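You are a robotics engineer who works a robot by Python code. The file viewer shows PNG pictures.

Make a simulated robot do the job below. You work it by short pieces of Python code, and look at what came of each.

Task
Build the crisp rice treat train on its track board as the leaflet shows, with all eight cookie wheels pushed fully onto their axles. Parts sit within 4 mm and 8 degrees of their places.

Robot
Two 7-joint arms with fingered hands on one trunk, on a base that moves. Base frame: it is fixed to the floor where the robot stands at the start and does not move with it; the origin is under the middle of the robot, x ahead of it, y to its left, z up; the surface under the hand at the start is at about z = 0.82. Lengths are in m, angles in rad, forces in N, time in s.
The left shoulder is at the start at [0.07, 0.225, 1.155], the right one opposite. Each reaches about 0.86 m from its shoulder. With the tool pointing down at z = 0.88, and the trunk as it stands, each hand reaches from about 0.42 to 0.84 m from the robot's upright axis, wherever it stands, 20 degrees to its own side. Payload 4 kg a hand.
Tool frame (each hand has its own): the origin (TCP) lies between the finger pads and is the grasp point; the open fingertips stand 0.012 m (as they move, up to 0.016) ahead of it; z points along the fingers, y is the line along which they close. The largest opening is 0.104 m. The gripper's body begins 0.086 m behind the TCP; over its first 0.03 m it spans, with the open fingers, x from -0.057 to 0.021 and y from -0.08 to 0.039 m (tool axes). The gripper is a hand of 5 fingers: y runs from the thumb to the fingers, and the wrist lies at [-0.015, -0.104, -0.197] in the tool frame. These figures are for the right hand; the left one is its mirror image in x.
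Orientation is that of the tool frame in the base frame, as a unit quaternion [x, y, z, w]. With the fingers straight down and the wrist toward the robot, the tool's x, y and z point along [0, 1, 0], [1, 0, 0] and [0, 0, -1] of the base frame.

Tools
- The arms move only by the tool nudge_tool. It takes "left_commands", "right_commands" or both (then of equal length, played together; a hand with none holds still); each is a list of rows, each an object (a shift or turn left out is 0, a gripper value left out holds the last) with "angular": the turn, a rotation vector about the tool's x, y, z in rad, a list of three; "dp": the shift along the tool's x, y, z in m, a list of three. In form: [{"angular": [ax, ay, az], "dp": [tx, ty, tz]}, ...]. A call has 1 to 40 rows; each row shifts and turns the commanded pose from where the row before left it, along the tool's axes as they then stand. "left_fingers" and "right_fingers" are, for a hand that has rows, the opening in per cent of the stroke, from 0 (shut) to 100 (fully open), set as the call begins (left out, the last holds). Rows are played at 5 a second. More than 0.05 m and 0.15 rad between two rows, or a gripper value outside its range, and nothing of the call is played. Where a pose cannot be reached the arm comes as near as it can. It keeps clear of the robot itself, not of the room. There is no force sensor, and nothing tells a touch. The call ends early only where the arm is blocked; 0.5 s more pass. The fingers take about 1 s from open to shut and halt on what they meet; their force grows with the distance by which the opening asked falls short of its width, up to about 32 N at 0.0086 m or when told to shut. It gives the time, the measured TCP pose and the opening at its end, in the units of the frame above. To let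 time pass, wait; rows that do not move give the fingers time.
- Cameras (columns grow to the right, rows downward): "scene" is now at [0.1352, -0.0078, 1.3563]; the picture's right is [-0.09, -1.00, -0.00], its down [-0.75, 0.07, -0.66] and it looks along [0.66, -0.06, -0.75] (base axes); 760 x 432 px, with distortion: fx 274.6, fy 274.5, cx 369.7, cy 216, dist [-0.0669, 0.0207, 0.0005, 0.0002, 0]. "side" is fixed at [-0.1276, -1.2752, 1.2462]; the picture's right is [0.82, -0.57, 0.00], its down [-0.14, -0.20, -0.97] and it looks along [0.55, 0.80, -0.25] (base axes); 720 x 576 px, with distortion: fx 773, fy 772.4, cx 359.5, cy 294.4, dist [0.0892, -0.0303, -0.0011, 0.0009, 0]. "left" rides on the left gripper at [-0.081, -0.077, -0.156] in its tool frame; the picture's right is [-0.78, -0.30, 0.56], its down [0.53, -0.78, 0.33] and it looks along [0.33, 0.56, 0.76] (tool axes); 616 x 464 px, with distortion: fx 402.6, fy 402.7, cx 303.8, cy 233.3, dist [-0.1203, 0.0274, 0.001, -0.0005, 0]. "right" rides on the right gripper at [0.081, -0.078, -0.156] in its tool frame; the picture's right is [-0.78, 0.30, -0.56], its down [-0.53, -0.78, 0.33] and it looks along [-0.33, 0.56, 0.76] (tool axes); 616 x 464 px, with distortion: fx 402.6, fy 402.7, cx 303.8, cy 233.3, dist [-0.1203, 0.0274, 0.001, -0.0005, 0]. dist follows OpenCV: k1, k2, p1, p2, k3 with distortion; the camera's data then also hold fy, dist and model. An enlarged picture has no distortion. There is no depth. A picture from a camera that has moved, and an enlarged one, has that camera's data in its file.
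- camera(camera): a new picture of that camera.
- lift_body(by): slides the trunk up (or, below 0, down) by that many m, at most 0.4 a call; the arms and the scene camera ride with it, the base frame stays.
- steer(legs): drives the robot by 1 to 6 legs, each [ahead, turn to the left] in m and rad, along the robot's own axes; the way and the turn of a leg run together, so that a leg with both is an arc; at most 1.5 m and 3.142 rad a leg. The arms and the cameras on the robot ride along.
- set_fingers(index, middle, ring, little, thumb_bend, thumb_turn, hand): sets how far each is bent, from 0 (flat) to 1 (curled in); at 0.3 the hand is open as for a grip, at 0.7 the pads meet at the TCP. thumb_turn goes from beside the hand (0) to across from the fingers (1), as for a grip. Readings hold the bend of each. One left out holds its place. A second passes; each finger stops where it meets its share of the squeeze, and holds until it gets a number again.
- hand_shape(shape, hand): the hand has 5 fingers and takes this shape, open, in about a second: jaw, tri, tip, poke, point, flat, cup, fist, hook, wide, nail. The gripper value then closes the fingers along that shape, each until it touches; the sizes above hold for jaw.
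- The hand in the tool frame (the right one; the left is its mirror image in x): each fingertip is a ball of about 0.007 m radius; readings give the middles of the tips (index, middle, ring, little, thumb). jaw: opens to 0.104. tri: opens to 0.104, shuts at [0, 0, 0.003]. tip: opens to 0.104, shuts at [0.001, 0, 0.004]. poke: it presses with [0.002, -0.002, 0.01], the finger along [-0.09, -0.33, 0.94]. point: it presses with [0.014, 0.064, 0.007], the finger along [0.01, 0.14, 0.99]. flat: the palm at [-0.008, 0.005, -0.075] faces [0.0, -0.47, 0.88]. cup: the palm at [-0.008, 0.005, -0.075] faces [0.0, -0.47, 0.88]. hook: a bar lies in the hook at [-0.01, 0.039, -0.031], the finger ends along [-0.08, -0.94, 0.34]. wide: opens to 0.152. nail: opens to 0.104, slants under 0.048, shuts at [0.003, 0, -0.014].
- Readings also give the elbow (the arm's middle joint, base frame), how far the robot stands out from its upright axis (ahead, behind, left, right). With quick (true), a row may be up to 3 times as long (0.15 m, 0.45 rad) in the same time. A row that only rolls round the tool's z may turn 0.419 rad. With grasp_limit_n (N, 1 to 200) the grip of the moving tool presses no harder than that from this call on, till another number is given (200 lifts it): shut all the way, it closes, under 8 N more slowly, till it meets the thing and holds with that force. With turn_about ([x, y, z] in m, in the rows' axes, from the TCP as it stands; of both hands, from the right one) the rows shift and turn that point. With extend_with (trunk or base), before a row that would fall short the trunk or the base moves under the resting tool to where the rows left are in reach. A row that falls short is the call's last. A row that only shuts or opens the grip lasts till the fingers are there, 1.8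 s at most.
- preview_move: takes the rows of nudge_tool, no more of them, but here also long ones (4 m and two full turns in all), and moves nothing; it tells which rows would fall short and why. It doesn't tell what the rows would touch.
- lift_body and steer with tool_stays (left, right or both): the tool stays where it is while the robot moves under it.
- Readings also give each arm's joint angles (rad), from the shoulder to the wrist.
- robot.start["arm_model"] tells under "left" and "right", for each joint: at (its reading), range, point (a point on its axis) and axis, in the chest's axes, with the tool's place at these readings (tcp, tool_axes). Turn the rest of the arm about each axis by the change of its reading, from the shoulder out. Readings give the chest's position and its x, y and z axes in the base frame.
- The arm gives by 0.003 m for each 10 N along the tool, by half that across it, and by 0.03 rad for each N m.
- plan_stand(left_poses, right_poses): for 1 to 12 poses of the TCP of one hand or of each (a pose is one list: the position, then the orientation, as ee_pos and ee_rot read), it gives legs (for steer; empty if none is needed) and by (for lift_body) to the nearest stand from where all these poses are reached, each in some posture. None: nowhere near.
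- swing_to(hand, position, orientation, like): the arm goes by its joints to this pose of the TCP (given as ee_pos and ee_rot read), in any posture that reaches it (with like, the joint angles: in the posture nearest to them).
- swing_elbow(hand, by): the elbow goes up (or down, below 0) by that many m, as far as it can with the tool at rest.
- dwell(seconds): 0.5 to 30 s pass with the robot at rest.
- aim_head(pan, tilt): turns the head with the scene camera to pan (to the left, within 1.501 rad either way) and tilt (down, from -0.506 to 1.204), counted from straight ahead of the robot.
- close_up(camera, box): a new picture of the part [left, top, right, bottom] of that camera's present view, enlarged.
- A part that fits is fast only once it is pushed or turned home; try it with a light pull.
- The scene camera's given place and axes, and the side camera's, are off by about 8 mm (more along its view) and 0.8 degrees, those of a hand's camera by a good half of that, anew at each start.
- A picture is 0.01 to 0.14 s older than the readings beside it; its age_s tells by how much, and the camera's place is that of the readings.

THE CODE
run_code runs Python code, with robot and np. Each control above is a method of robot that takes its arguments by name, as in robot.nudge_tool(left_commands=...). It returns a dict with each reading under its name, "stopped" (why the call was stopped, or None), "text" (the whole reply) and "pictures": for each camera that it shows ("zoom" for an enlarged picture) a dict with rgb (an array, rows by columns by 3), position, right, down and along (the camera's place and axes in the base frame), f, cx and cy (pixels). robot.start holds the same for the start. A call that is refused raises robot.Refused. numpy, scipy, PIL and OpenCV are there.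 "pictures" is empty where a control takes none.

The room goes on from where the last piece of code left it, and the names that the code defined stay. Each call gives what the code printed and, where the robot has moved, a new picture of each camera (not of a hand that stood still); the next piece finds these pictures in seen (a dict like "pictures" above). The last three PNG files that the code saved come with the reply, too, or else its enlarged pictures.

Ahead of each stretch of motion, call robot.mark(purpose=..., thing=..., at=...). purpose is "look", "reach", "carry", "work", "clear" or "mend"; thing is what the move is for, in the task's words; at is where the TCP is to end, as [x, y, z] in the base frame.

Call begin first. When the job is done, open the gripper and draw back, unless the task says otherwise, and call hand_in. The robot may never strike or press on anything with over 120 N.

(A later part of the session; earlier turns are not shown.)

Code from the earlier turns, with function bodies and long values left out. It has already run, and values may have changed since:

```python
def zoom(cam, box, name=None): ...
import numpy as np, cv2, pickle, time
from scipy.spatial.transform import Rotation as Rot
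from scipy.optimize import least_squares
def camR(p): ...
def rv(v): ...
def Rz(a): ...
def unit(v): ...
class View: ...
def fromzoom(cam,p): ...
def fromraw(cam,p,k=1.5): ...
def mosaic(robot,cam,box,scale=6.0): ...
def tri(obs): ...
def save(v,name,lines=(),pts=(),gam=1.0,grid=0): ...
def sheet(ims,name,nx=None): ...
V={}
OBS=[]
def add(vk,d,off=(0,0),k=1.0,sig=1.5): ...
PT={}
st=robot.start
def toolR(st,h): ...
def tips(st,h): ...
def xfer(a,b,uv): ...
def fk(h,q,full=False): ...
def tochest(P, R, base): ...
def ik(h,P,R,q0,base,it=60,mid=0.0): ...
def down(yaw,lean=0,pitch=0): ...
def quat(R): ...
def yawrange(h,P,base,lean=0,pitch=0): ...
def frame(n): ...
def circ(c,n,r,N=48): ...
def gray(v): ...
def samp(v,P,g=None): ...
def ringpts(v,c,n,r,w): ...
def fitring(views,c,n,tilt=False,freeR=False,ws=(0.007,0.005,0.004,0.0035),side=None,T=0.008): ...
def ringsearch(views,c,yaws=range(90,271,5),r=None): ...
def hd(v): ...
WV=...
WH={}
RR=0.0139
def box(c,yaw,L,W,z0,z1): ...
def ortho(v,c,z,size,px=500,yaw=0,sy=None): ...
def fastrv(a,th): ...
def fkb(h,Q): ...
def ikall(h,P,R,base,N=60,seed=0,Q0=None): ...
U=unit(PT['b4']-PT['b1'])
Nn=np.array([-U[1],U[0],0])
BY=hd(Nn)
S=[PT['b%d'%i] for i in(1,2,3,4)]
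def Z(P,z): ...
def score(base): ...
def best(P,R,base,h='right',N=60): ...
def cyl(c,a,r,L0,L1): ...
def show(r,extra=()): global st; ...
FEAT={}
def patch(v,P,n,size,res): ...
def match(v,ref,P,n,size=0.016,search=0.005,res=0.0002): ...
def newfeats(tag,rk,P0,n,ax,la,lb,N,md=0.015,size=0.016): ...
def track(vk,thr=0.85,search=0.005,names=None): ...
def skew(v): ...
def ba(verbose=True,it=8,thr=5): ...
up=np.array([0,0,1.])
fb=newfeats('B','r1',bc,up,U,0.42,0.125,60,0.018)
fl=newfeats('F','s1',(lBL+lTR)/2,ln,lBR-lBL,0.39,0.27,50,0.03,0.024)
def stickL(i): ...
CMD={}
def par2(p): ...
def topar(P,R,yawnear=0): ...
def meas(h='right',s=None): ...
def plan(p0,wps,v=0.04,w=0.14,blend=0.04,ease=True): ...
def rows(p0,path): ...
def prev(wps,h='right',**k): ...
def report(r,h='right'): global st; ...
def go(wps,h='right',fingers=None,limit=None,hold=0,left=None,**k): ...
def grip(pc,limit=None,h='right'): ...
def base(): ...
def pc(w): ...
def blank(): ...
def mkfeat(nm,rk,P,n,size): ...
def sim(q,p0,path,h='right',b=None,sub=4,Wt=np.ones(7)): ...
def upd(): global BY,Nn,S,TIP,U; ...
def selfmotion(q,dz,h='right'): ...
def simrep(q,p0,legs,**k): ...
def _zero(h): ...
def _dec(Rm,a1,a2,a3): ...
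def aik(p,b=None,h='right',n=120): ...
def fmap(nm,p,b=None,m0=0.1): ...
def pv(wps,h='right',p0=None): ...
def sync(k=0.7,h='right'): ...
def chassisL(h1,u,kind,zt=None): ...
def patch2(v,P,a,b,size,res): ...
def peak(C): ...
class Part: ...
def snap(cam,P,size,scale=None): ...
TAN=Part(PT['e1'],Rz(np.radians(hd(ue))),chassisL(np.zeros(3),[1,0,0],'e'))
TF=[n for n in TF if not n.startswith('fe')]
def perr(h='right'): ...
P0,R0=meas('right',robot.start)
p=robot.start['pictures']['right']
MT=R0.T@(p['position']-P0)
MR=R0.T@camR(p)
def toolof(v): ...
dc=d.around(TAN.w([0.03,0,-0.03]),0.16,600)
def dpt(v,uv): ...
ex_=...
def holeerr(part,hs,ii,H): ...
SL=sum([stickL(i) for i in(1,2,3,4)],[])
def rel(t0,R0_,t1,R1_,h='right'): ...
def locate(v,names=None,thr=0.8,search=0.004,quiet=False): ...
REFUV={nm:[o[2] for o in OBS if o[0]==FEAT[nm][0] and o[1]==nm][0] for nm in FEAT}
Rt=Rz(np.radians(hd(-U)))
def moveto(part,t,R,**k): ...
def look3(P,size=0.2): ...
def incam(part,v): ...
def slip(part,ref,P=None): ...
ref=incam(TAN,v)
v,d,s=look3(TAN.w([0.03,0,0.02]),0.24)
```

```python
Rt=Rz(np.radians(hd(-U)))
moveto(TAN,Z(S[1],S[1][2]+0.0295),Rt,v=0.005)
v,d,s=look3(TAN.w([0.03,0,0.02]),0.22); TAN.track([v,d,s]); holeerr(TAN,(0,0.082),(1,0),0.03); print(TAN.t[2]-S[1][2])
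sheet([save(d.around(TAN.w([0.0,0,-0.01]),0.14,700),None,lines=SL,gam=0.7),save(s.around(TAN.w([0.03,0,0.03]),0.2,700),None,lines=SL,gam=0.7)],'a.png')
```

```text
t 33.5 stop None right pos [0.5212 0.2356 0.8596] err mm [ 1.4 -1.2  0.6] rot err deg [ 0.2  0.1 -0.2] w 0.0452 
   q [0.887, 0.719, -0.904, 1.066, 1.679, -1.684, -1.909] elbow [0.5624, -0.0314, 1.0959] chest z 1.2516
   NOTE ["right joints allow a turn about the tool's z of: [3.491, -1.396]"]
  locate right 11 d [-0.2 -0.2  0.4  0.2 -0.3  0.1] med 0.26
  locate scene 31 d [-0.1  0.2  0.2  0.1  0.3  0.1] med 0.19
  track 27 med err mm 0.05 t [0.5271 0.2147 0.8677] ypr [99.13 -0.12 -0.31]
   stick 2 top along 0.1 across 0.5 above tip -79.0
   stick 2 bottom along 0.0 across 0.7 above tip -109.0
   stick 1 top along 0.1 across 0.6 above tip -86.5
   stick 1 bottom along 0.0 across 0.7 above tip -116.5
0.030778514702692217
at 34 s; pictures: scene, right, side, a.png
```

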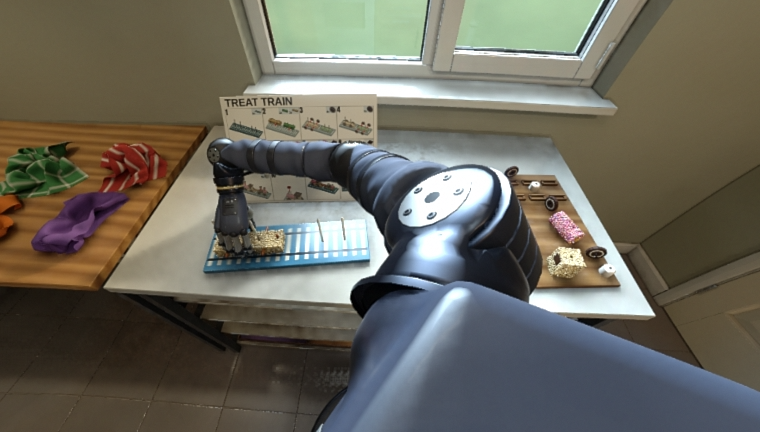

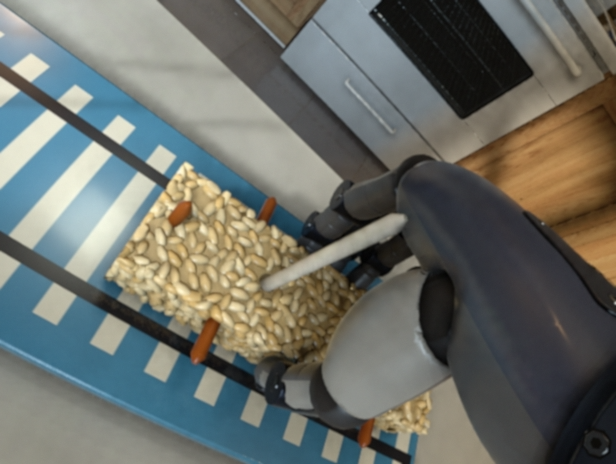

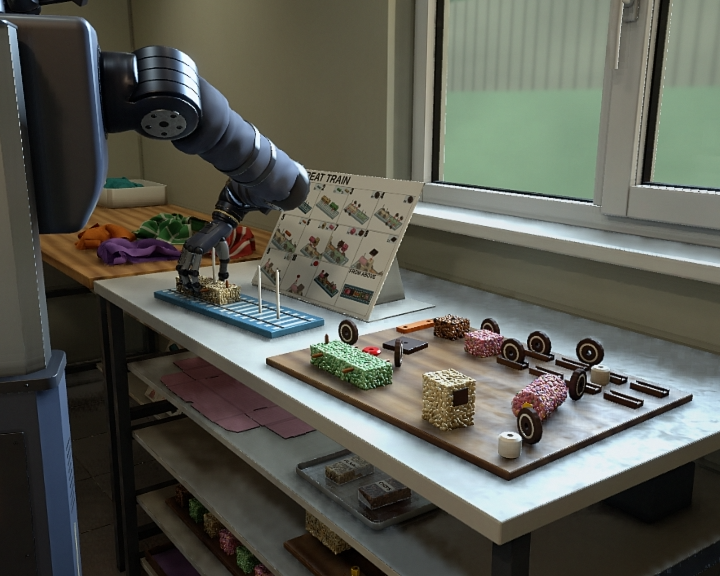

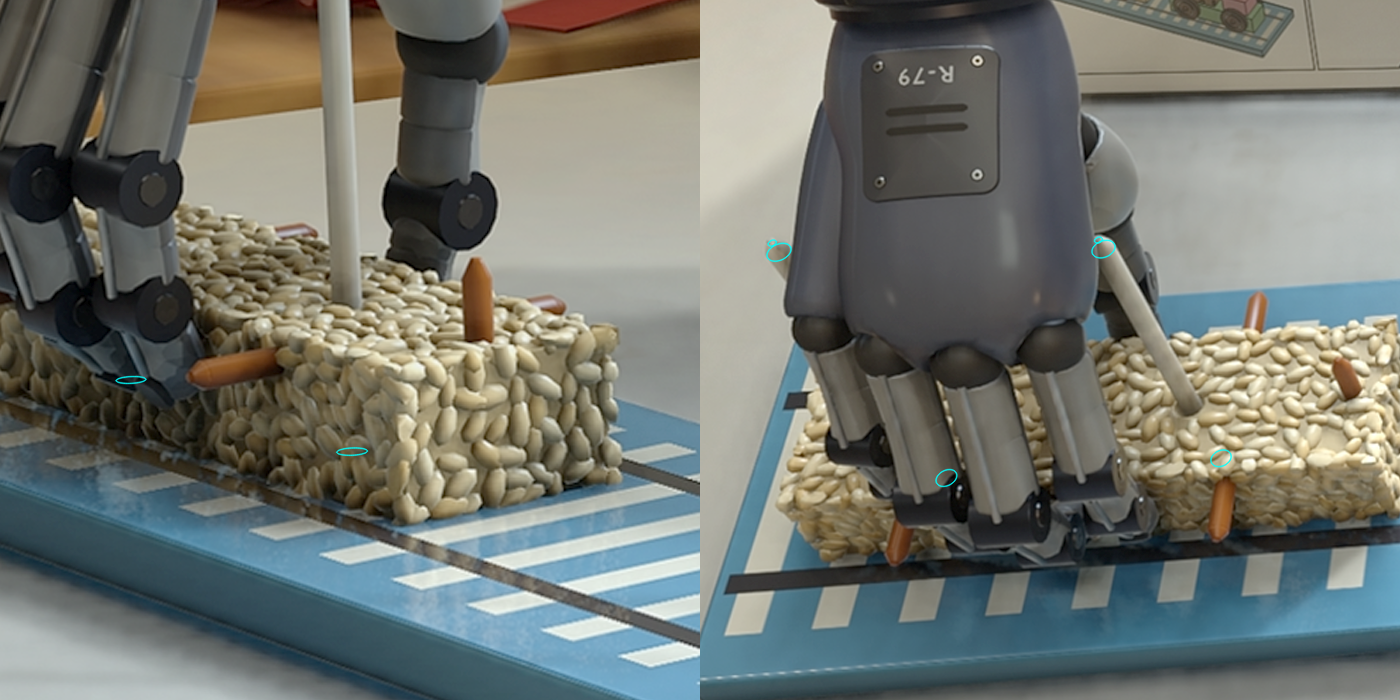

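```python
ug=unit(Z(PT['g2']-PT['g1'],0)); GRN=Part(PT['g1'],Rz(np.radians(hd(ug))),chassisL(np.zeros(3),[1,0,0],'g'))
GRN.learn(V['d0'],[(x,-0.025,-0.016) for x in(-0.045,-0.005,0.012,0.03,0.075)],a=(1,0,0),b=(0,0,1),size=0.02)
GRN.learn(V['d0'],[(0.09,y,-0.014) for y in(-0.012,0,0.012)],a=(0,1,0),b=(0,0,1),size=0.018)
G=GRN.w([0.028,0,-0.0055]); yg=hd(ug)+270; print(G,yg)
c=CMD['right'].copy()
robot.mark(purpose='clear',thing='tan engine chassis',at=[*c[:2],0.99])
grip(pc(0.066))
robot.mark(purpose='reach',thing='green wagon chassis',at=G.tolist())
r=go([[*c[:2],0.90,*c[3:],0.02],[*c[:2],1.0,*c[3:],0.04],[0.57,-0.05,1.0,185,0,0],[*G[:2],0.98,yg,0,0],[*G[:2],0.89,yg,0,0,0.025]],v=0.045,blend=0.03)
d=snap('side',GRN.t,0.2); t_old=GRN.t.copy(); GRN.track([d],flat=True); print('moved',(GRN.t-t_old)*1e3)
v=mosaic(robot,'right',[0,130,360,464],3); V['r6']=v
sheet([save(v.around(G,0.17,700),None,lines=GRN.lines(),pts=list(tips(st,'right'))),save(d.around(G,0.2,700),None,lines=GRN.lines(),gam=0.7)],'a.png')
```

```text
[ 0.5107 -0.3362  0.8574] 180.87729574345133
t 35.0 stop None right pos [0.5218 0.2375 0.8594] err mm [2.  0.7 0.4] rot err deg [ 0.1  0.2 -0.1] w 0.0673 
   q [0.885, 0.717, -0.904, 1.065, 1.679, -1.682, -1.911] elbow [0.5608, -0.0368, 1.0963] chest z 1.2516
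   NOTE ["right joints allow a turn about the tool's z of: [3.491, -1.396]"]
   tips [[0.0059, 0.0399, 0.0039], [-0.0107, 0.0403, 0.0043], [-0.0271, 0.0397, 0.0], [-0.0432, 0.043, -0.0127], [0.0002, -0.042, 0.0035]] bend [0.45, 0.45, 0.45, 0.44, 0.44, 0.99]
t 39.9 stop None right pos [ 0.5108 -0.3375  0.8906] err mm [ 0.1 -1.3  0.6] rot err deg [0.  0.  0.1] w 0.0668 
   q [0.824, 2.225, -2.056, 1.95, 2.231, -1.002, -2.838] elbow [0.5054, -0.3869, 1.3679] chest z 1.2487
   NOTE ["right joints allow a turn about the tool's z of: [1.396, -3.316]"]
  track 8 med err mm 0.02 t [ 0.5101 -0.3085  0.8629] ypr [-89.15   0.     0.  ]
moved [-0.1352 -0.2928  0.    ]
at 40 s; pictures: scene, right, side, a.png
```

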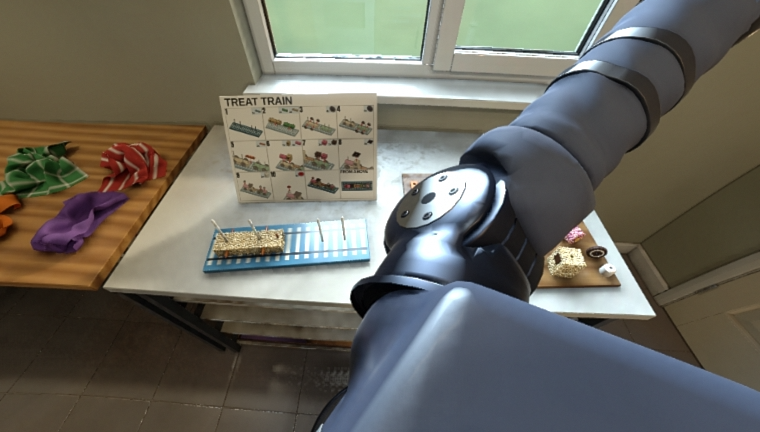

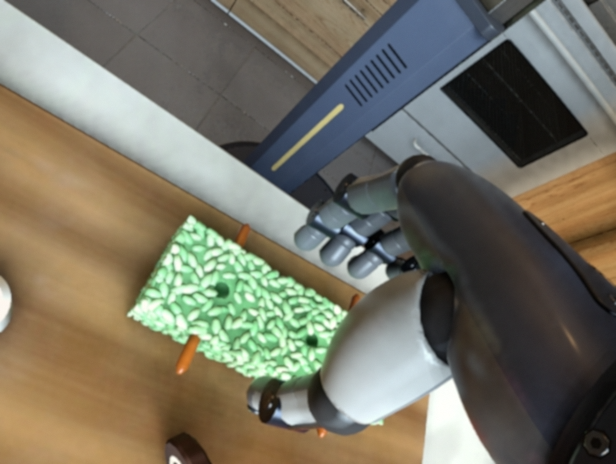

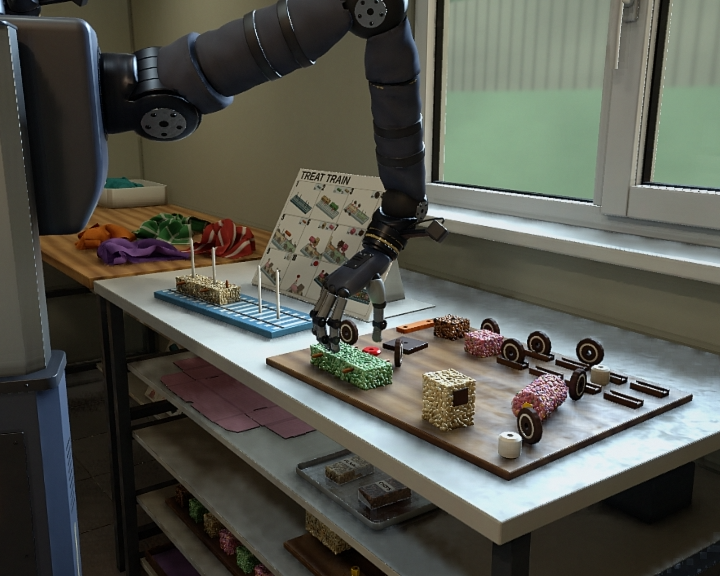

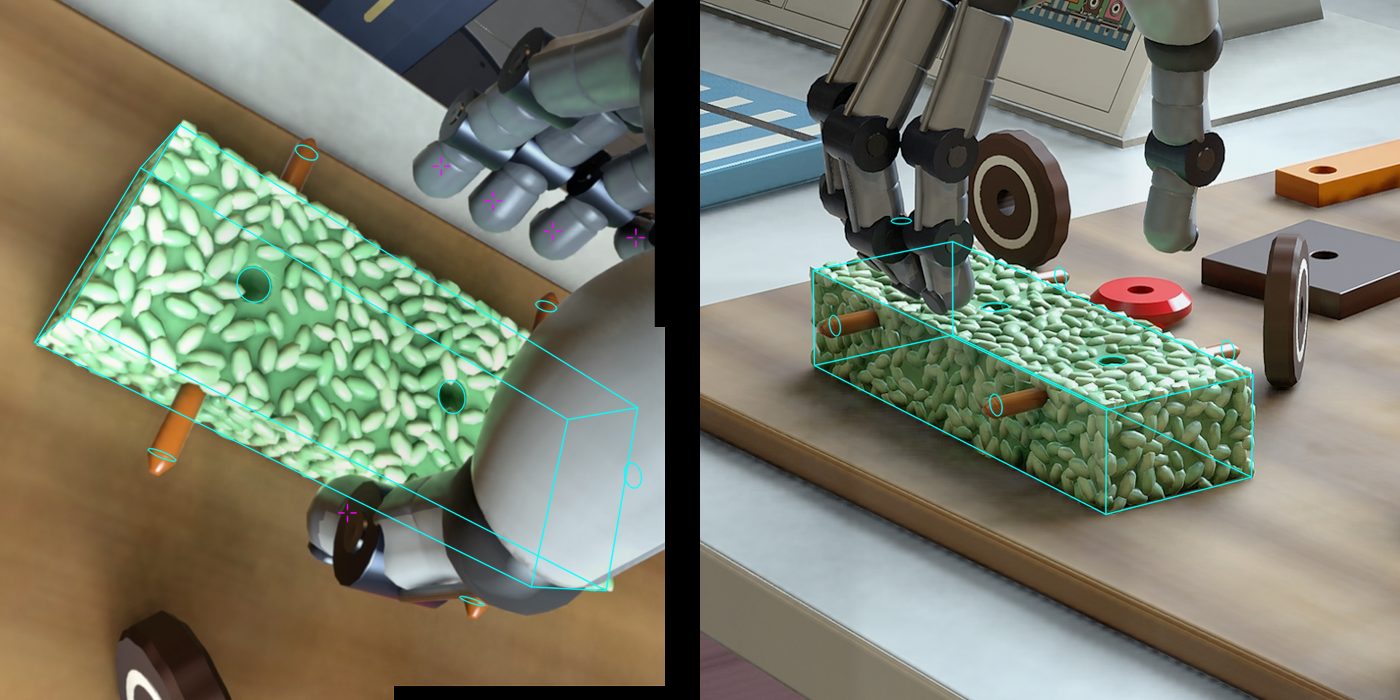

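```python
def hole(v,P,n=up,r=0.004,span=0.002,sign=1):
    a,b,n=frame(n); t=np.linspace(0,2*np.pi,48,endpoint=False); D=np.outer(np.cos(t),a)+np.outer(np.sin(t),b); s=np.arange(-span,span+1e-9,0.0001)
    C=P+s[:,None,None]*a+s[None,:,None]*b; I=lambda rr: samp(v,C[:,:,None,:]+D*rr)
    sc=np.clip(sign*(I(r+0.00035)-I(r-0.00035)),-10,45).mean(2); i,j=np.unravel_index(sc.argmax(),sc.shape); return C[i,j],sc[i,j]
def pin_view(v,pts):
    ob=[(P,v.proj(hole(v,P)[0])) for P in pts]
    def res(x): v.d=x; return np.r_[np.concatenate([v.proj(P)-uv for P,uv in ob]),x[:3]/8e-4,x[3:]/1.5e-3]
    v.d=least_squares(res,np.zeros(6),x_scale=1e-3).x; print('  pinned',np.round(v.d*1e3,1))
pin_view(v,[GRN.t,GRN.w([0.058,0,0])])
GRN.learn(v,[(x,y,0.0006) for x in(0.01,0.022,0.034,0.046,0.058,0.07,0.081) for y in(-0.015,0,0.015)]+[(0,0,0.0003)])
r=go([[*G[:2],G[2],yg,0,0]],v=0.012)
if perr()<0.004:
    grip(pc(0.042),15); v=snap('right',GRN.w([0.05,0,0]),0.09); n=GRN.track([v,snap('side',GRN.w([0.03,0,-0.01]),0.15)])
    if n>8 and 0.043<st['right_width']<0.051:
        Rg=Rz(np.radians(hd(U))); tq=Z(S[2],TIP[2]+0.03+0.005); hov=rel(GRN.t,GRN.R,tq,Rg); c=CMD['right'].copy(); print(hov)
        robot.mark(purpose='carry',thing='green wagon chassis',at=hov[:3].tolist())
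        r=go([[*c[:2],0.89,*c[3:],0.02],[*c[:2],0.965,*c[3:],0.035],[*hov[:2],0.985,*hov[3:]],[*hov,0.01]],v=0.045,blend=0.04); GRN.t=tq; GRN.R=Rg
        v,d,s=look3(GRN.w([0.03,0,-0.02])); GRN.track([v,d,s]); holeerr(GRN,(0,0.058),(2,3),0.03)
sheet([save(v.around(GRN.w([0.04,0,0]),0.13,600),None,lines=GRN.lines()+SL),save(d.around(GRN.w([0.03,0,-0.02]),0.14,600),None,lines=GRN.lines()+SL,gam=0.7)],'a.png')
```

```text
pinned [-0.1  0.1  0.  -0.2 -0.1  0.4]
t 41.2 stop None right pos [ 0.5124 -0.3368  0.8589] err mm [ 1.7 -0.6  1.5] rot err deg [0.  0.  0.1] w 0.0668 
   q [0.874, 2.136, -2.147, 1.894, 2.236, -0.939, -2.845] elbow [0.5216, -0.3811, 1.3432] chest z 1.2487
   NOTE ["right joints allow a turn about the tool's z of: [1.396, -3.316]"]
t 42.5 stop None right pos [ 0.5121 -0.3368  0.8589] err mm [ 1.4 -0.6  1.5] rot err deg [0.  0.  0.1] w 0.0459 
   q [0.874, 2.136, -2.147, 1.894, 2.234, -0.939, -2.845] elbow [0.5216, -0.3811, 1.3432] chest z 1.2487
   NOTE ["right joints allow a turn about the tool's z of: [1.396, -3.316]"]
   tips [[0.0057, 0.0291, 0.004], [-0.0114, 0.0302, 0.0041], [-0.0279, 0.0296, -0.0001], [-0.0429, 0.0264, -0.0119], [0.0015, -0.0307, 0.0032]] bend [0.52, 0.52, 0.53, 0.57, 0.53, 1.0]
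  track 32 med err mm 0.05 t [ 0.5131 -0.3099  0.8634] ypr [-91.18   0.15  -0.06]
[  0.5544   0.0325   0.9615 191.2659   0.1555   0.0527]
t 46.0 stop None right pos [0.5558 0.0312 0.9605] err mm [ 1.4 -1.3 -1. ] rot err deg [-0.1 -0.2 -0.3] w 0.0449 
   q [0.654, 1.48, -0.869, 1.787, 2.07, -1.567, -1.881] elbow [0.617, -0.2333, 1.2224] chest z 1.2483
   NOTE ["right joints allow a turn about the tool's z of: [2.443, -1.571]"]
  locate right 12 d [-1.  -1.1 -1.   0.2 -0.9  0.8] med 0.31
  locate scene 47 d [ 0.  -0.  -0.2 -0.1  0.3 -0.1] med 0.13
  track 28 med err mm 0.05 t [0.5525 0.0585 0.964 ] ypr [-80.04  -1.9   -0.33]
   stick 3 top along 0.4 across 0.4 above tip 31.6
   stick 3 bottom along 1.3 across 0.2 above tip 1.6
   stick 4 top along 0.5 across 1.3 above tip 33.3
   stick 4 bottom along 1.5 across 1.1 above tip 3.3
at 46 s; pictures: scene, right, side, a.png
```

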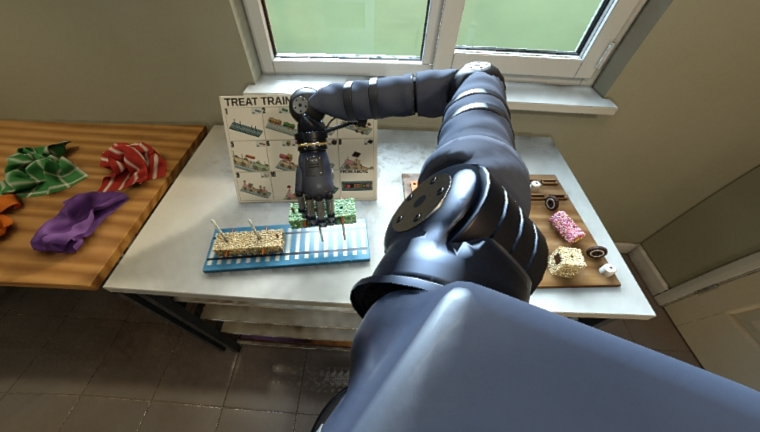

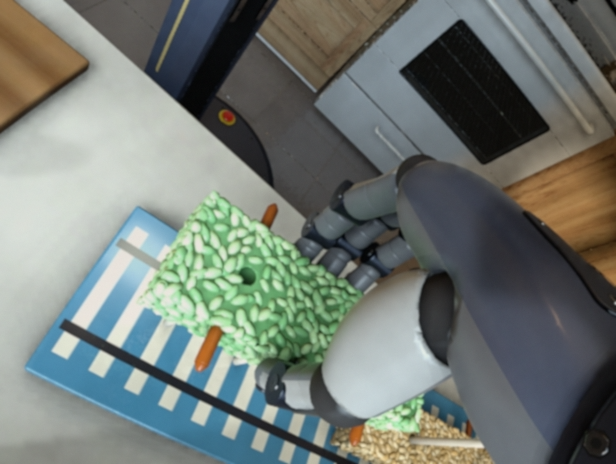

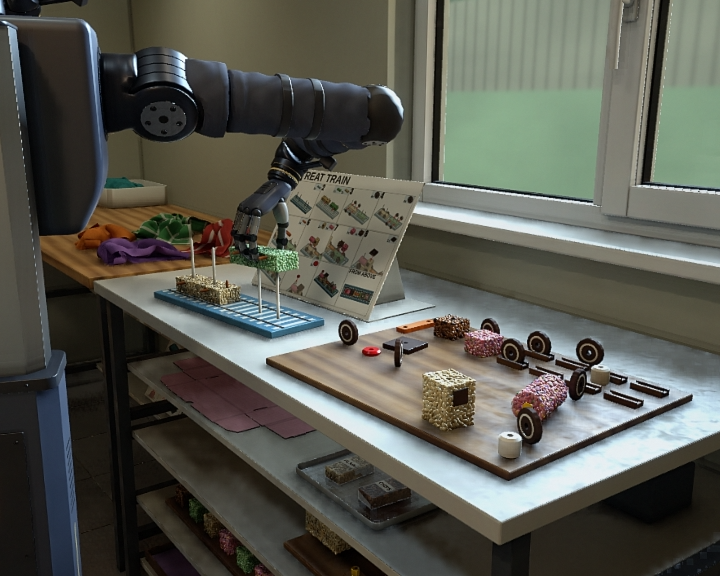

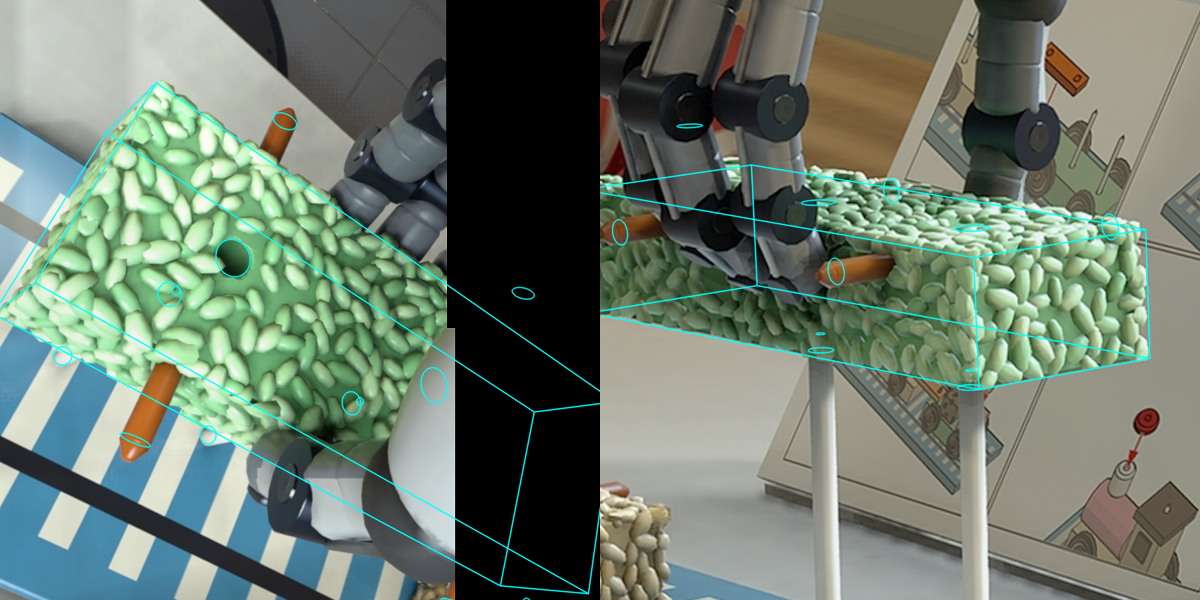

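```python
ref=incam(GRN,v)
def through(part,ts,R,vs,**k):
    wps=[[*rel(part.t,part.R,t,R),vv] for t,vv in zip(ts,vs)]; r=go(wps,blend=k.pop('blend',0.001),ease=k.pop('ease',False),**k); part.t=np.array(ts[-1],float); part.R=R; return r
through(GRN,[Z(S[2],TIP[2]+0.0325),Z(S[2],TIP[2]+0.0325),Z(S[2],TIP[2]+0.018)],Rg,[0.001,0.001,0.004])
if slip(GRN,ref,GRN.w([0.05,0,0])) and perr()<0.004:
    moveto(GRN,Z(S[2],S[2][2]+0.0298),Rg,v=0.012)
v,d,s=look3(GRN.w([0.03,0,0.01])); GRN.track([v,d,s]); holeerr(GRN,(0,0.058),(2,3),0.03); print(GRN.t[2]-S[2][2])
sheet([save(d.around(GRN.w([0.03,0,0.02]),0.17,600),None,lines=GRN.lines()+SL,gam=0.7)],'a.png')
```

```text
t 47.5 stop None right pos [0.5535 0.032  0.9468] err mm [-0.1 -0.9 -0.2] rot err deg [ 0.2 -0.  -0.1] w 0.0448 
   q [0.618, 1.497, -0.887, 1.798, 2.075, -1.489, -1.929] elbow [0.6156, -0.2378, 1.2217] chest z 1.2484
   NOTE ["right joints allow a turn about the tool's z of: [2.443, -1.745]"]
  track 20 med err mm 0.02 t [0.5512 0.0589 0.9519] ypr [-81.01   0.46  -0.15]
  slip mm 0.4 deg 0.5
t 49.8 stop None right pos [0.5545 0.0338 0.864 ] err mm [0.9 0.9 0.7] rot err deg [ 0.1  0.  -0.1] w 0.0448 
   q [0.518, 1.377, -0.951, 1.674, 1.981, -1.374, -2.026] elbow [0.6167, -0.2202, 1.184] chest z 1.2484
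   NOTE ["right joints allow a turn about the tool's z of: [2.269, -1.571]"]
  locate right 9 d [ 0.5 -0.   0.1  0.   0.3 -0.1] med 0.48
  locate scene 29 d [ 0.1  0.  -0.2 -0.1  0.2  0.3] med 0.12
  track 31 med err mm 0.06 t [0.5517 0.06   0.8678] ypr [-80.81   0.13  -0.62]
   stick 3 top along -1.2 across -0.1 above tip -64.7
   stick 3 bottom along -1.2 across -0.5 above tip -94.6
   stick 4 top along -1.0 across -0.0 above tip -65.1
   stick 4 bottom along -1.0 across -0.4 above tip -95.0
0.030874884767740363
at 50 s; pictures: scene, right, side, a.png
```

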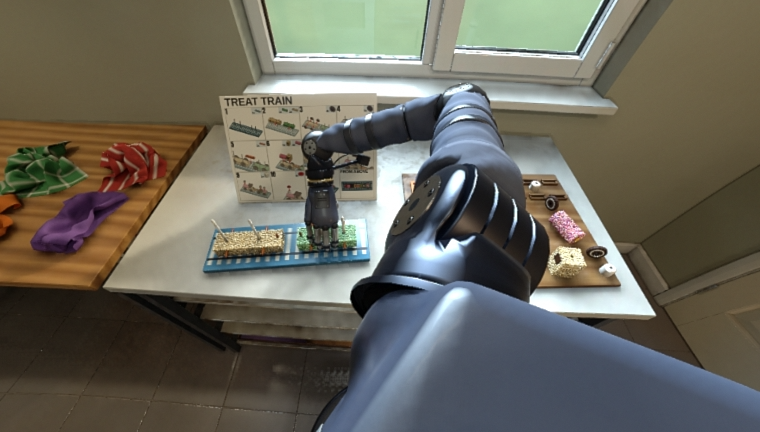

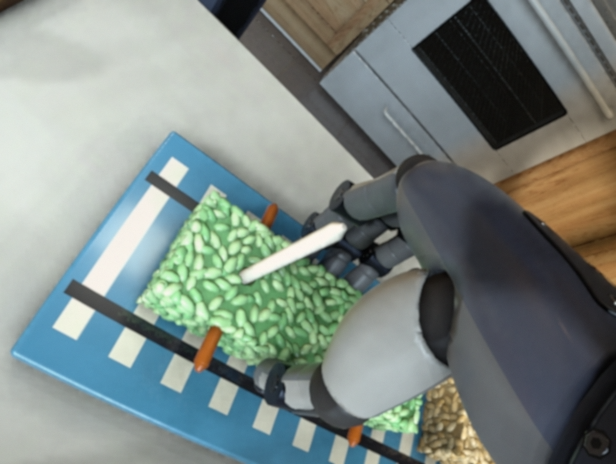

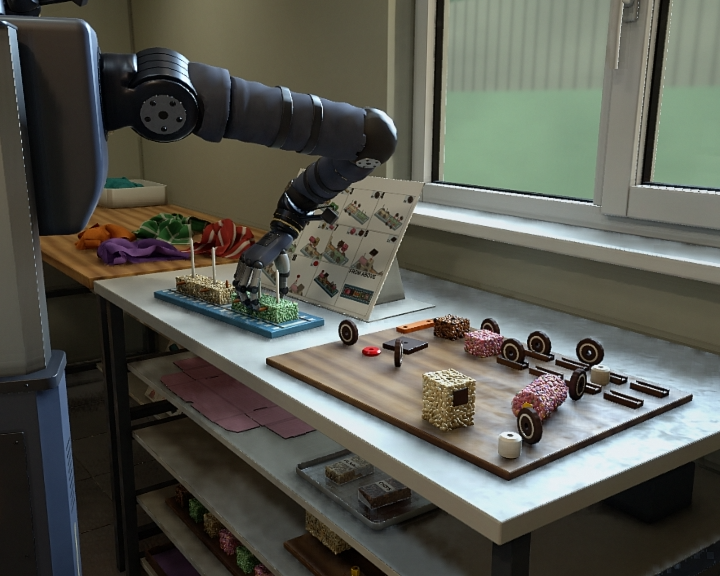

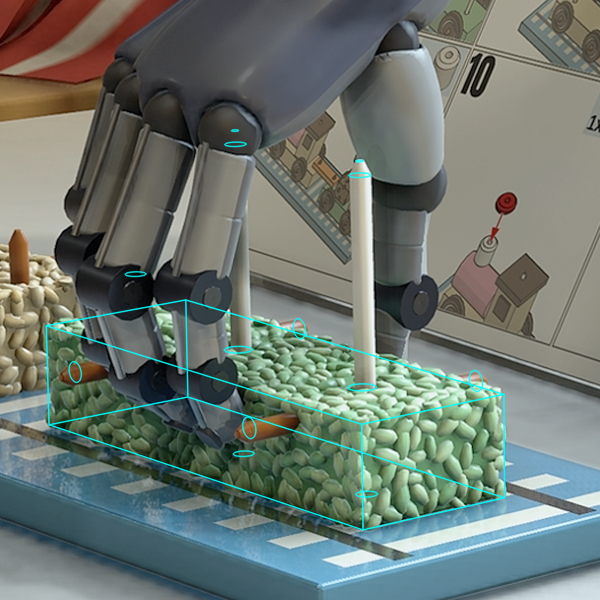

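```python
c=CMD['right'].copy()
robot.mark(purpose='clear',thing='green wagon chassis',at=[*c[:2],0.97])
grip(pc(0.066))
for w,ks in WV.items():
    vs=[V[k] for k in ks]+([V['d0']] if w=='W7' else []); WH[w]=fitring(vs,*WH[w],side=[0,1] if w=='W7' else None)[:2]
def wc(w): return WH[w][0]-WH[w][1]*0.004
print({w:(np.round(wc(w),4).tolist(),round(hd(WH[w][1]),1)) for w in WH})
y1=hd(WH['W1'][1])+270; W=wc('W1')
robot.mark(purpose='reach',thing='cookie wheel 1',at=W.tolist())
r=go([[*c[:2],0.90,*c[3:],0.02],[*c[:2],0.975,*c[3:],0.04],[W[0],W[1]+0.05,0.975,y1+25,5,0],[*W[:2],0.925,y1,8,0]],v=0.045,blend=0.025)
r=robot.hand_shape(shape='tip',hand='right'); report(r); print(r['right_fingertips'],r['right_bend'])
d=snap('side',W+[0,0,0.1],0.24,5); v=mosaic(robot,'right',[100,100,460,464],2); s=snap('scene',(S[1]+S[2])/2+[0,0,0.03],0.42)
locate(s); dd=mosaic(robot,'side',[165,255,310,325],6); TAN.track([s,dd],flat=False); GRN.track([s,dd])
sheet([save(d.around(W+[0,0,0.1],0.24,800),None,pts=list(tips(st,'right')),gam=0.7),save(v.around(meas()[0],0.2,800),None,pts=list(tips(st,'right')),lines=[circ(*WH['W1'],RR)],gam=0.7)],'a.png')
```

```text
t 51.2 stop None right pos [0.5547 0.0338 0.8639] err mm [1.1 0.9 0.6] rot err deg [ 0.3  0.  -0.1] w 0.0672 
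   q [0.518, 1.377, -0.951, 1.672, 1.983, -1.374, -2.028] elbow [0.6167, -0.2202, 1.184] chest z 1.2484
   NOTE ["right joints allow a turn about the tool's z of: [2.269, -1.571]"]
   tips [[0.0066, 0.0397, 0.0037], [-0.011, 0.04, 0.0045], [-0.027, 0.0408, 0.0008], [-0.0422, 0.042, -0.0121], [-0.0011, -0.0413, 0.003]] bend [0.44, 0.45, 0.44, 0.45, 0.44, 0.99]
{'W1': ([0.5894, -0.1995, 0.8548], np.float64(-171.4)), 'W2': ([0.5937, -0.3371, 0.855], np.float64(136.1)), 'W3': ([0.7991, -0.3312, 0.8549], np.float64(175.5)), 'W4': ([0.8118, -0.4323, 0.8548], np.float64(-175.5)), 'W5': ([0.8494, -0.5043, 0.8549], np.float64(-167.4)), 'W6': ([0.747, -0.4373, 0.8548], np.float64(-175.5)), 'W7': ([0.7203, -0.5906, 0.8543], np.float64(107.6)), 'W8': ([0.5563, -0.6535, 0.8544], np.float64(167.4))}
t 55.0 stop None right pos [ 0.5889 -0.1997  0.9246] err mm [-0.5 -0.2 -0.4] rot err deg [ 0.2 -0.  -0.4] w 0.0677 
   q [1.166, 2.334, -1.983, 1.922, 2.564, -0.775, -1.625] elbow [0.4626, -0.4309, 1.3252] chest z 1.2505
   NOTE ["right joints allow a turn about the tool's z of: [1.571, -2.443]"]
t 55.9 stop None right pos [ 0.5888 -0.1997  0.9249] err mm [-0.6 -0.2 -0.1] rot err deg [ 0.1  0.1 -0.1] w 0.0977 
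   q [1.164, 2.334, -1.981, 1.923, 2.564, -0.775, -1.627] elbow [0.4626, -0.4309, 1.3252] chest z 1.2505
[[0.0003, 0.0576, 0.0019], [-0.0091, -0.0042, -0.042], [-0.025, -0.0068, -0.0533], [-0.0359, -0.009, -0.057], [0.0004, -0.0588, 0.0023]] [0.3, 0.9, 0.94, 0.93, 0.35, 0.98]
  locate scene 44 d [ 0.2  0.2 -0.1  0.3  0.1 -0.1] med 0.14
  track 26 med err mm 0.08 t [0.5271 0.2146 0.8678] ypr [99.07 -0.18 -0.56]
  track 23 med err mm 0.08 t [0.5521 0.06   0.868 ] ypr [-80.99   0.58  -0.6 ]
at 70 s; pictures: scene, right, side, a.png
```

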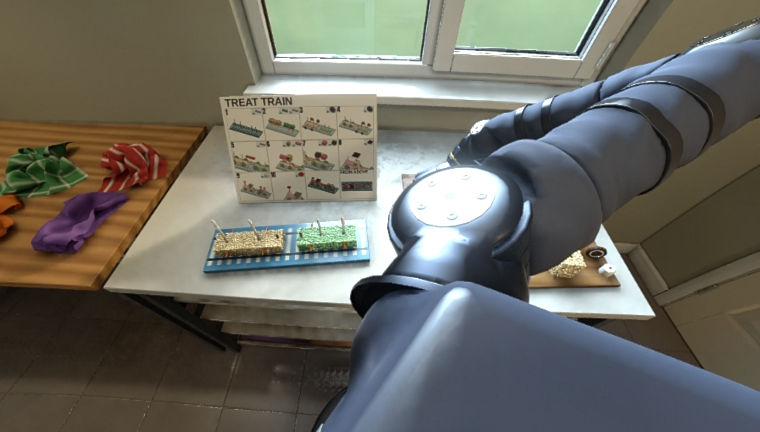

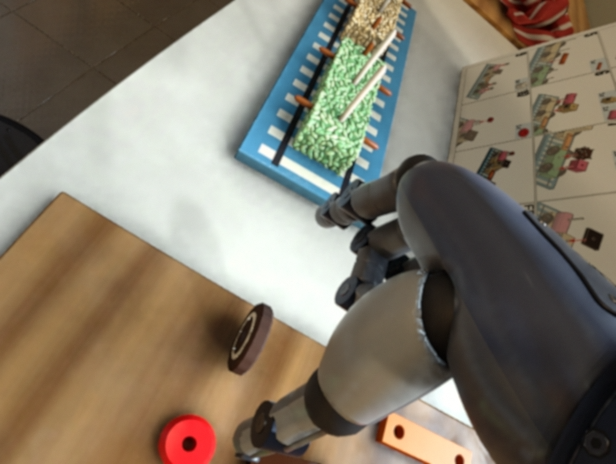

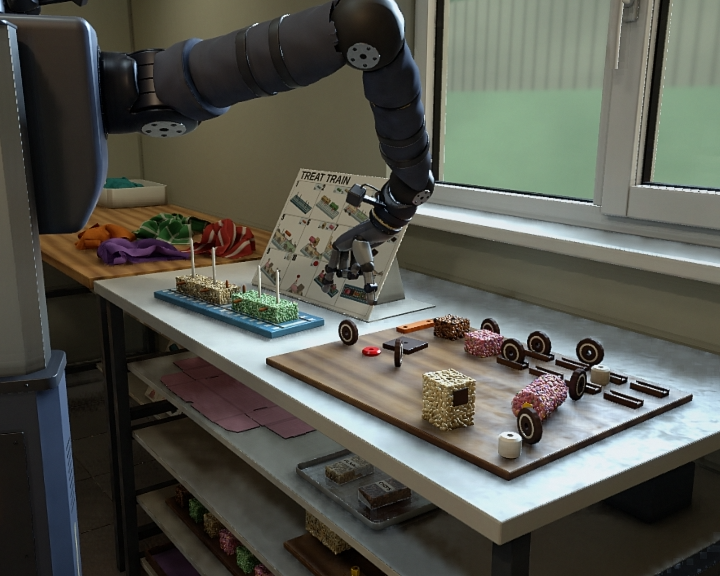

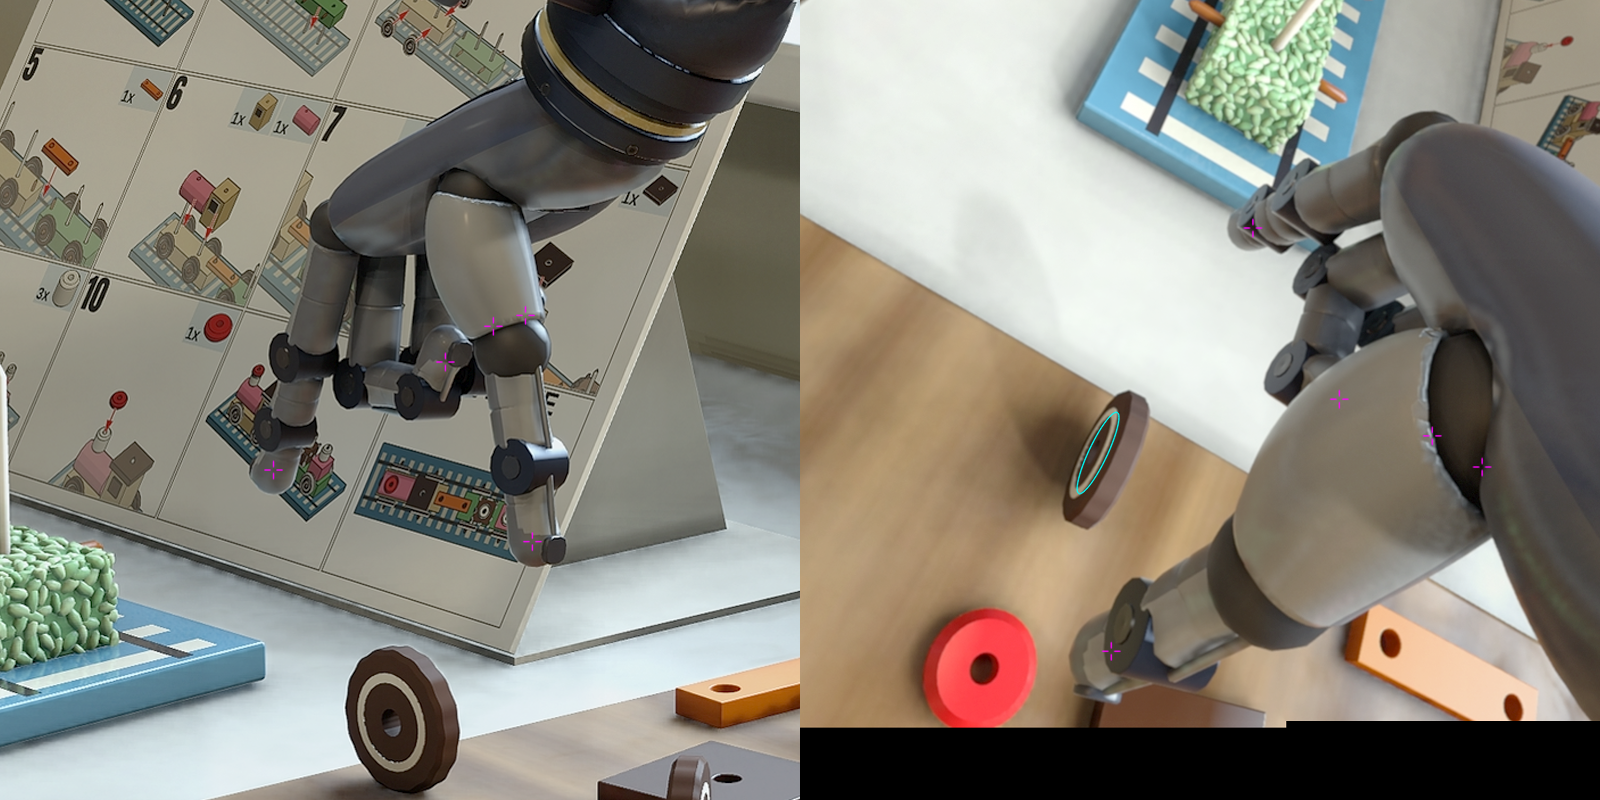

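```python
dc=d.around(W+[0,0,0.1],0.24,800); vc=v.around(meas()[0],0.2,800); P,R=par2(CMD['right'])
for nm,a,b in[('midDIP',(409,402),(485,371)),('midPIP',(346,387),(511,268)),('thumbIP',(511,466),(328,626)),('idxPIP',(282,356),(492,189)),('idxDIP',(267,428),(458,210))]:
    X,e=tri([(dc,a),(vc,b)]); print(nm,np.round(R.T@(X-P)*1e3,1),e)
def axle(i,side):
    """point on the chassis side face, outward direction"""
    part,a=[(TAN,0.0755),(TAN,-0.0135),(GRN,-0.024),(GRN,0.059)][i]; u=unit(Z(part.R[:,0],0)); n=np.array([-u[1],u[0],0]); n=n*np.sign(n@Nn)*side
    return part.t+u*a+n*0.025-[0,0,0.0046],n
for i in range(4): print(axle(i,1)[0],axle(i,-1)[0])
def apose(i,side,out,z=0,lean=8,pitch=0,yaw0=None):
    p,n=axle(i,side); return [*(p+n*out+[0,0,z]),(BY+90 if side>0 else BY-90) if yaw0 is None else yaw0,lean,pitch]
A=[[*W,y1,8,0],[*W[:2],0.96,y1,8,0]]
pv(A+[apose(0,1,0.04,0.09),apose(0,1,0.03),apose(0,1,0.004)])
pv(A+[apose(1,1,0.04,0.09),apose(1,1,0.03),apose(1,1,0.004)])
pv(A+[apose(1,-1,0.04,0.11,yaw0=279),apose(1,-1,0.03,yaw0=279,pitch=15),apose(1,-1,0.004,yaw0=279,pitch=15)])
blank()
```

```text
midDIP [ -2.7   2.9 -28.3] [0.2276 0.2276]
midPIP [ -2.7  32.  -28.2] [0.0688 0.0688]
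thumbIP [ 10.5 -56.5 -19.4] [0.0442 0.0442]
idxPIP [ 13.6  43.1 -35.8] [0.783 0.783]
idxDIP [  8.3  52.7 -11.8] [0.7371 0.7371]
[0.5399 0.2931 0.8632] [0.4905 0.2852 0.8632]
[0.5539 0.2052 0.8632] [0.5045 0.1974 0.8632]
[0.573  0.0876 0.8634] [0.5237 0.0797 0.8634]
[0.586  0.0056 0.8634] [ 0.5367 -0.0022  0.8634]
['every row is in reach'] 
['every row is in reach'] 
['every row is in reach']
at 74 s; pictures: scene, side, z.png
```

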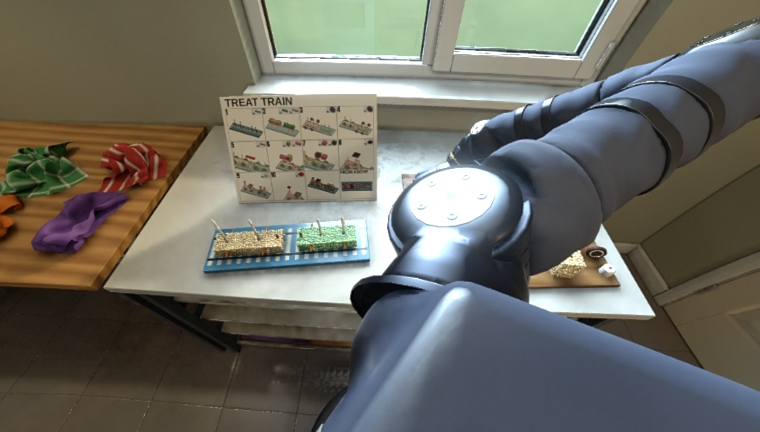

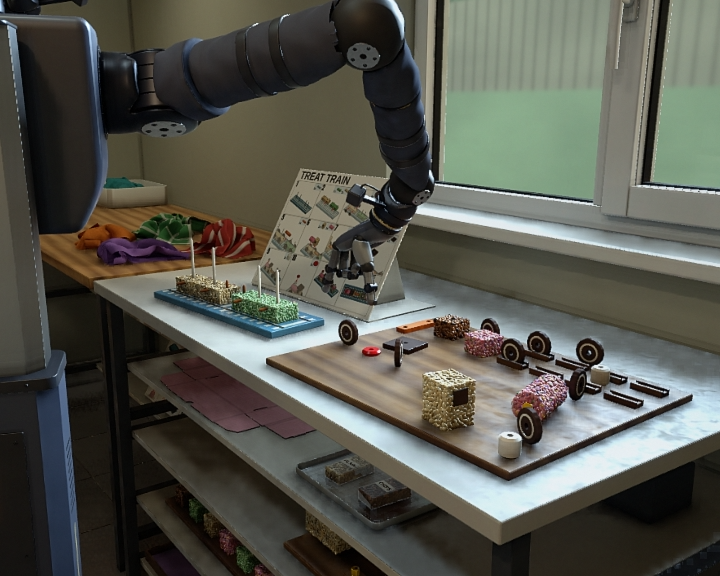

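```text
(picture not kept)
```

```python
WL=np.array([0.0005,0,0.0028]); LEAN=4
def gpose(c,yaw,lean=LEAN,pitch=0,loc=None): return [*(np.asarray(c)-down(yaw,lean,pitch)@(WL if loc is None else loc)),yaw,lean,pitch]
def wheelL(c,n):
    return [circ(c+n*0.004,n,RR),circ(c+n*0.004,n,0.0225),circ(c-n*0.004,n,0.0225),circ(c+n*0.004,n,0.004)]
def fitwheel(views,c,n,tilt=True,ws=(0.006,0.004,0.003)):
    """c: middle of the wheel, n: its axis"""
    side=[0 if (v.pose()[0]-c)@n>0 else 1 for v in views]
    cc,nn,r_,cnt,m=fitring(views,c+n*0.004,n,tilt=tilt,side=side,ws=ws); c=cc-nn*0.004
    print('  wheel',np.round(c,4),'hd %.1f tilt %.1f'%(hd(nn),np.degrees(np.arcsin(nn[2]))),cnt,'res %.2f'%m); return c,nn,cnt
g=gpose(W,y1)
r=go([[*g[:2],0.89,*g[3:]],[*g,0.012]],fingers=pc(0.058),v=0.014,blend=0.01)
d=snap('side',W,0.1); c,n,cnt=fitwheel([d],W,WH['W1'][1],tilt=False); print('moved',(c-W)*1e3)
v=snap('right',W,0.1)
sheet([save(d.around(W+[0,0,0.01],0.1,600),None,pts=list(tips(st,'right')),gam=0.7),save(v.around(W,0.1,600),None,pts=list(tips(st,'right')),lines=wheelL(W,WH['W1'][1]),gam=0.7)],'a.png'); print(st['right_fingertips'])
```

```text
t 77.5 stop None right pos [ 0.5909 -0.1991  0.8561] err mm [ 0.8  0.3 -1.4] rot err deg [-0.3  0.1 -0.2] w 0.0586 
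   q [1.335, 2.258, -2.218, 1.855, 2.52, -0.63, -1.726] elbow [0.4776, -0.4334, 1.2827] chest z 1.2505
   NOTE ["right joints allow a turn about the tool's z of: [1.396, -2.618]"]
  wheel [ 0.5919 -0.1957  0.8533] hd -171.4 tilt 0.0 [72] res 0.11
moved [ 2.5425  3.8582 -1.4295]
[[0.0005, 0.0365, 0.0042], [-0.0086, -0.004, -0.0476], [-0.0245, -0.0069, -0.0546], [-0.0368, -0.0071, -0.0618], [0.0002, -0.0369, 0.0026]]
at 77 s; pictures: scene, right, side, a.png
```

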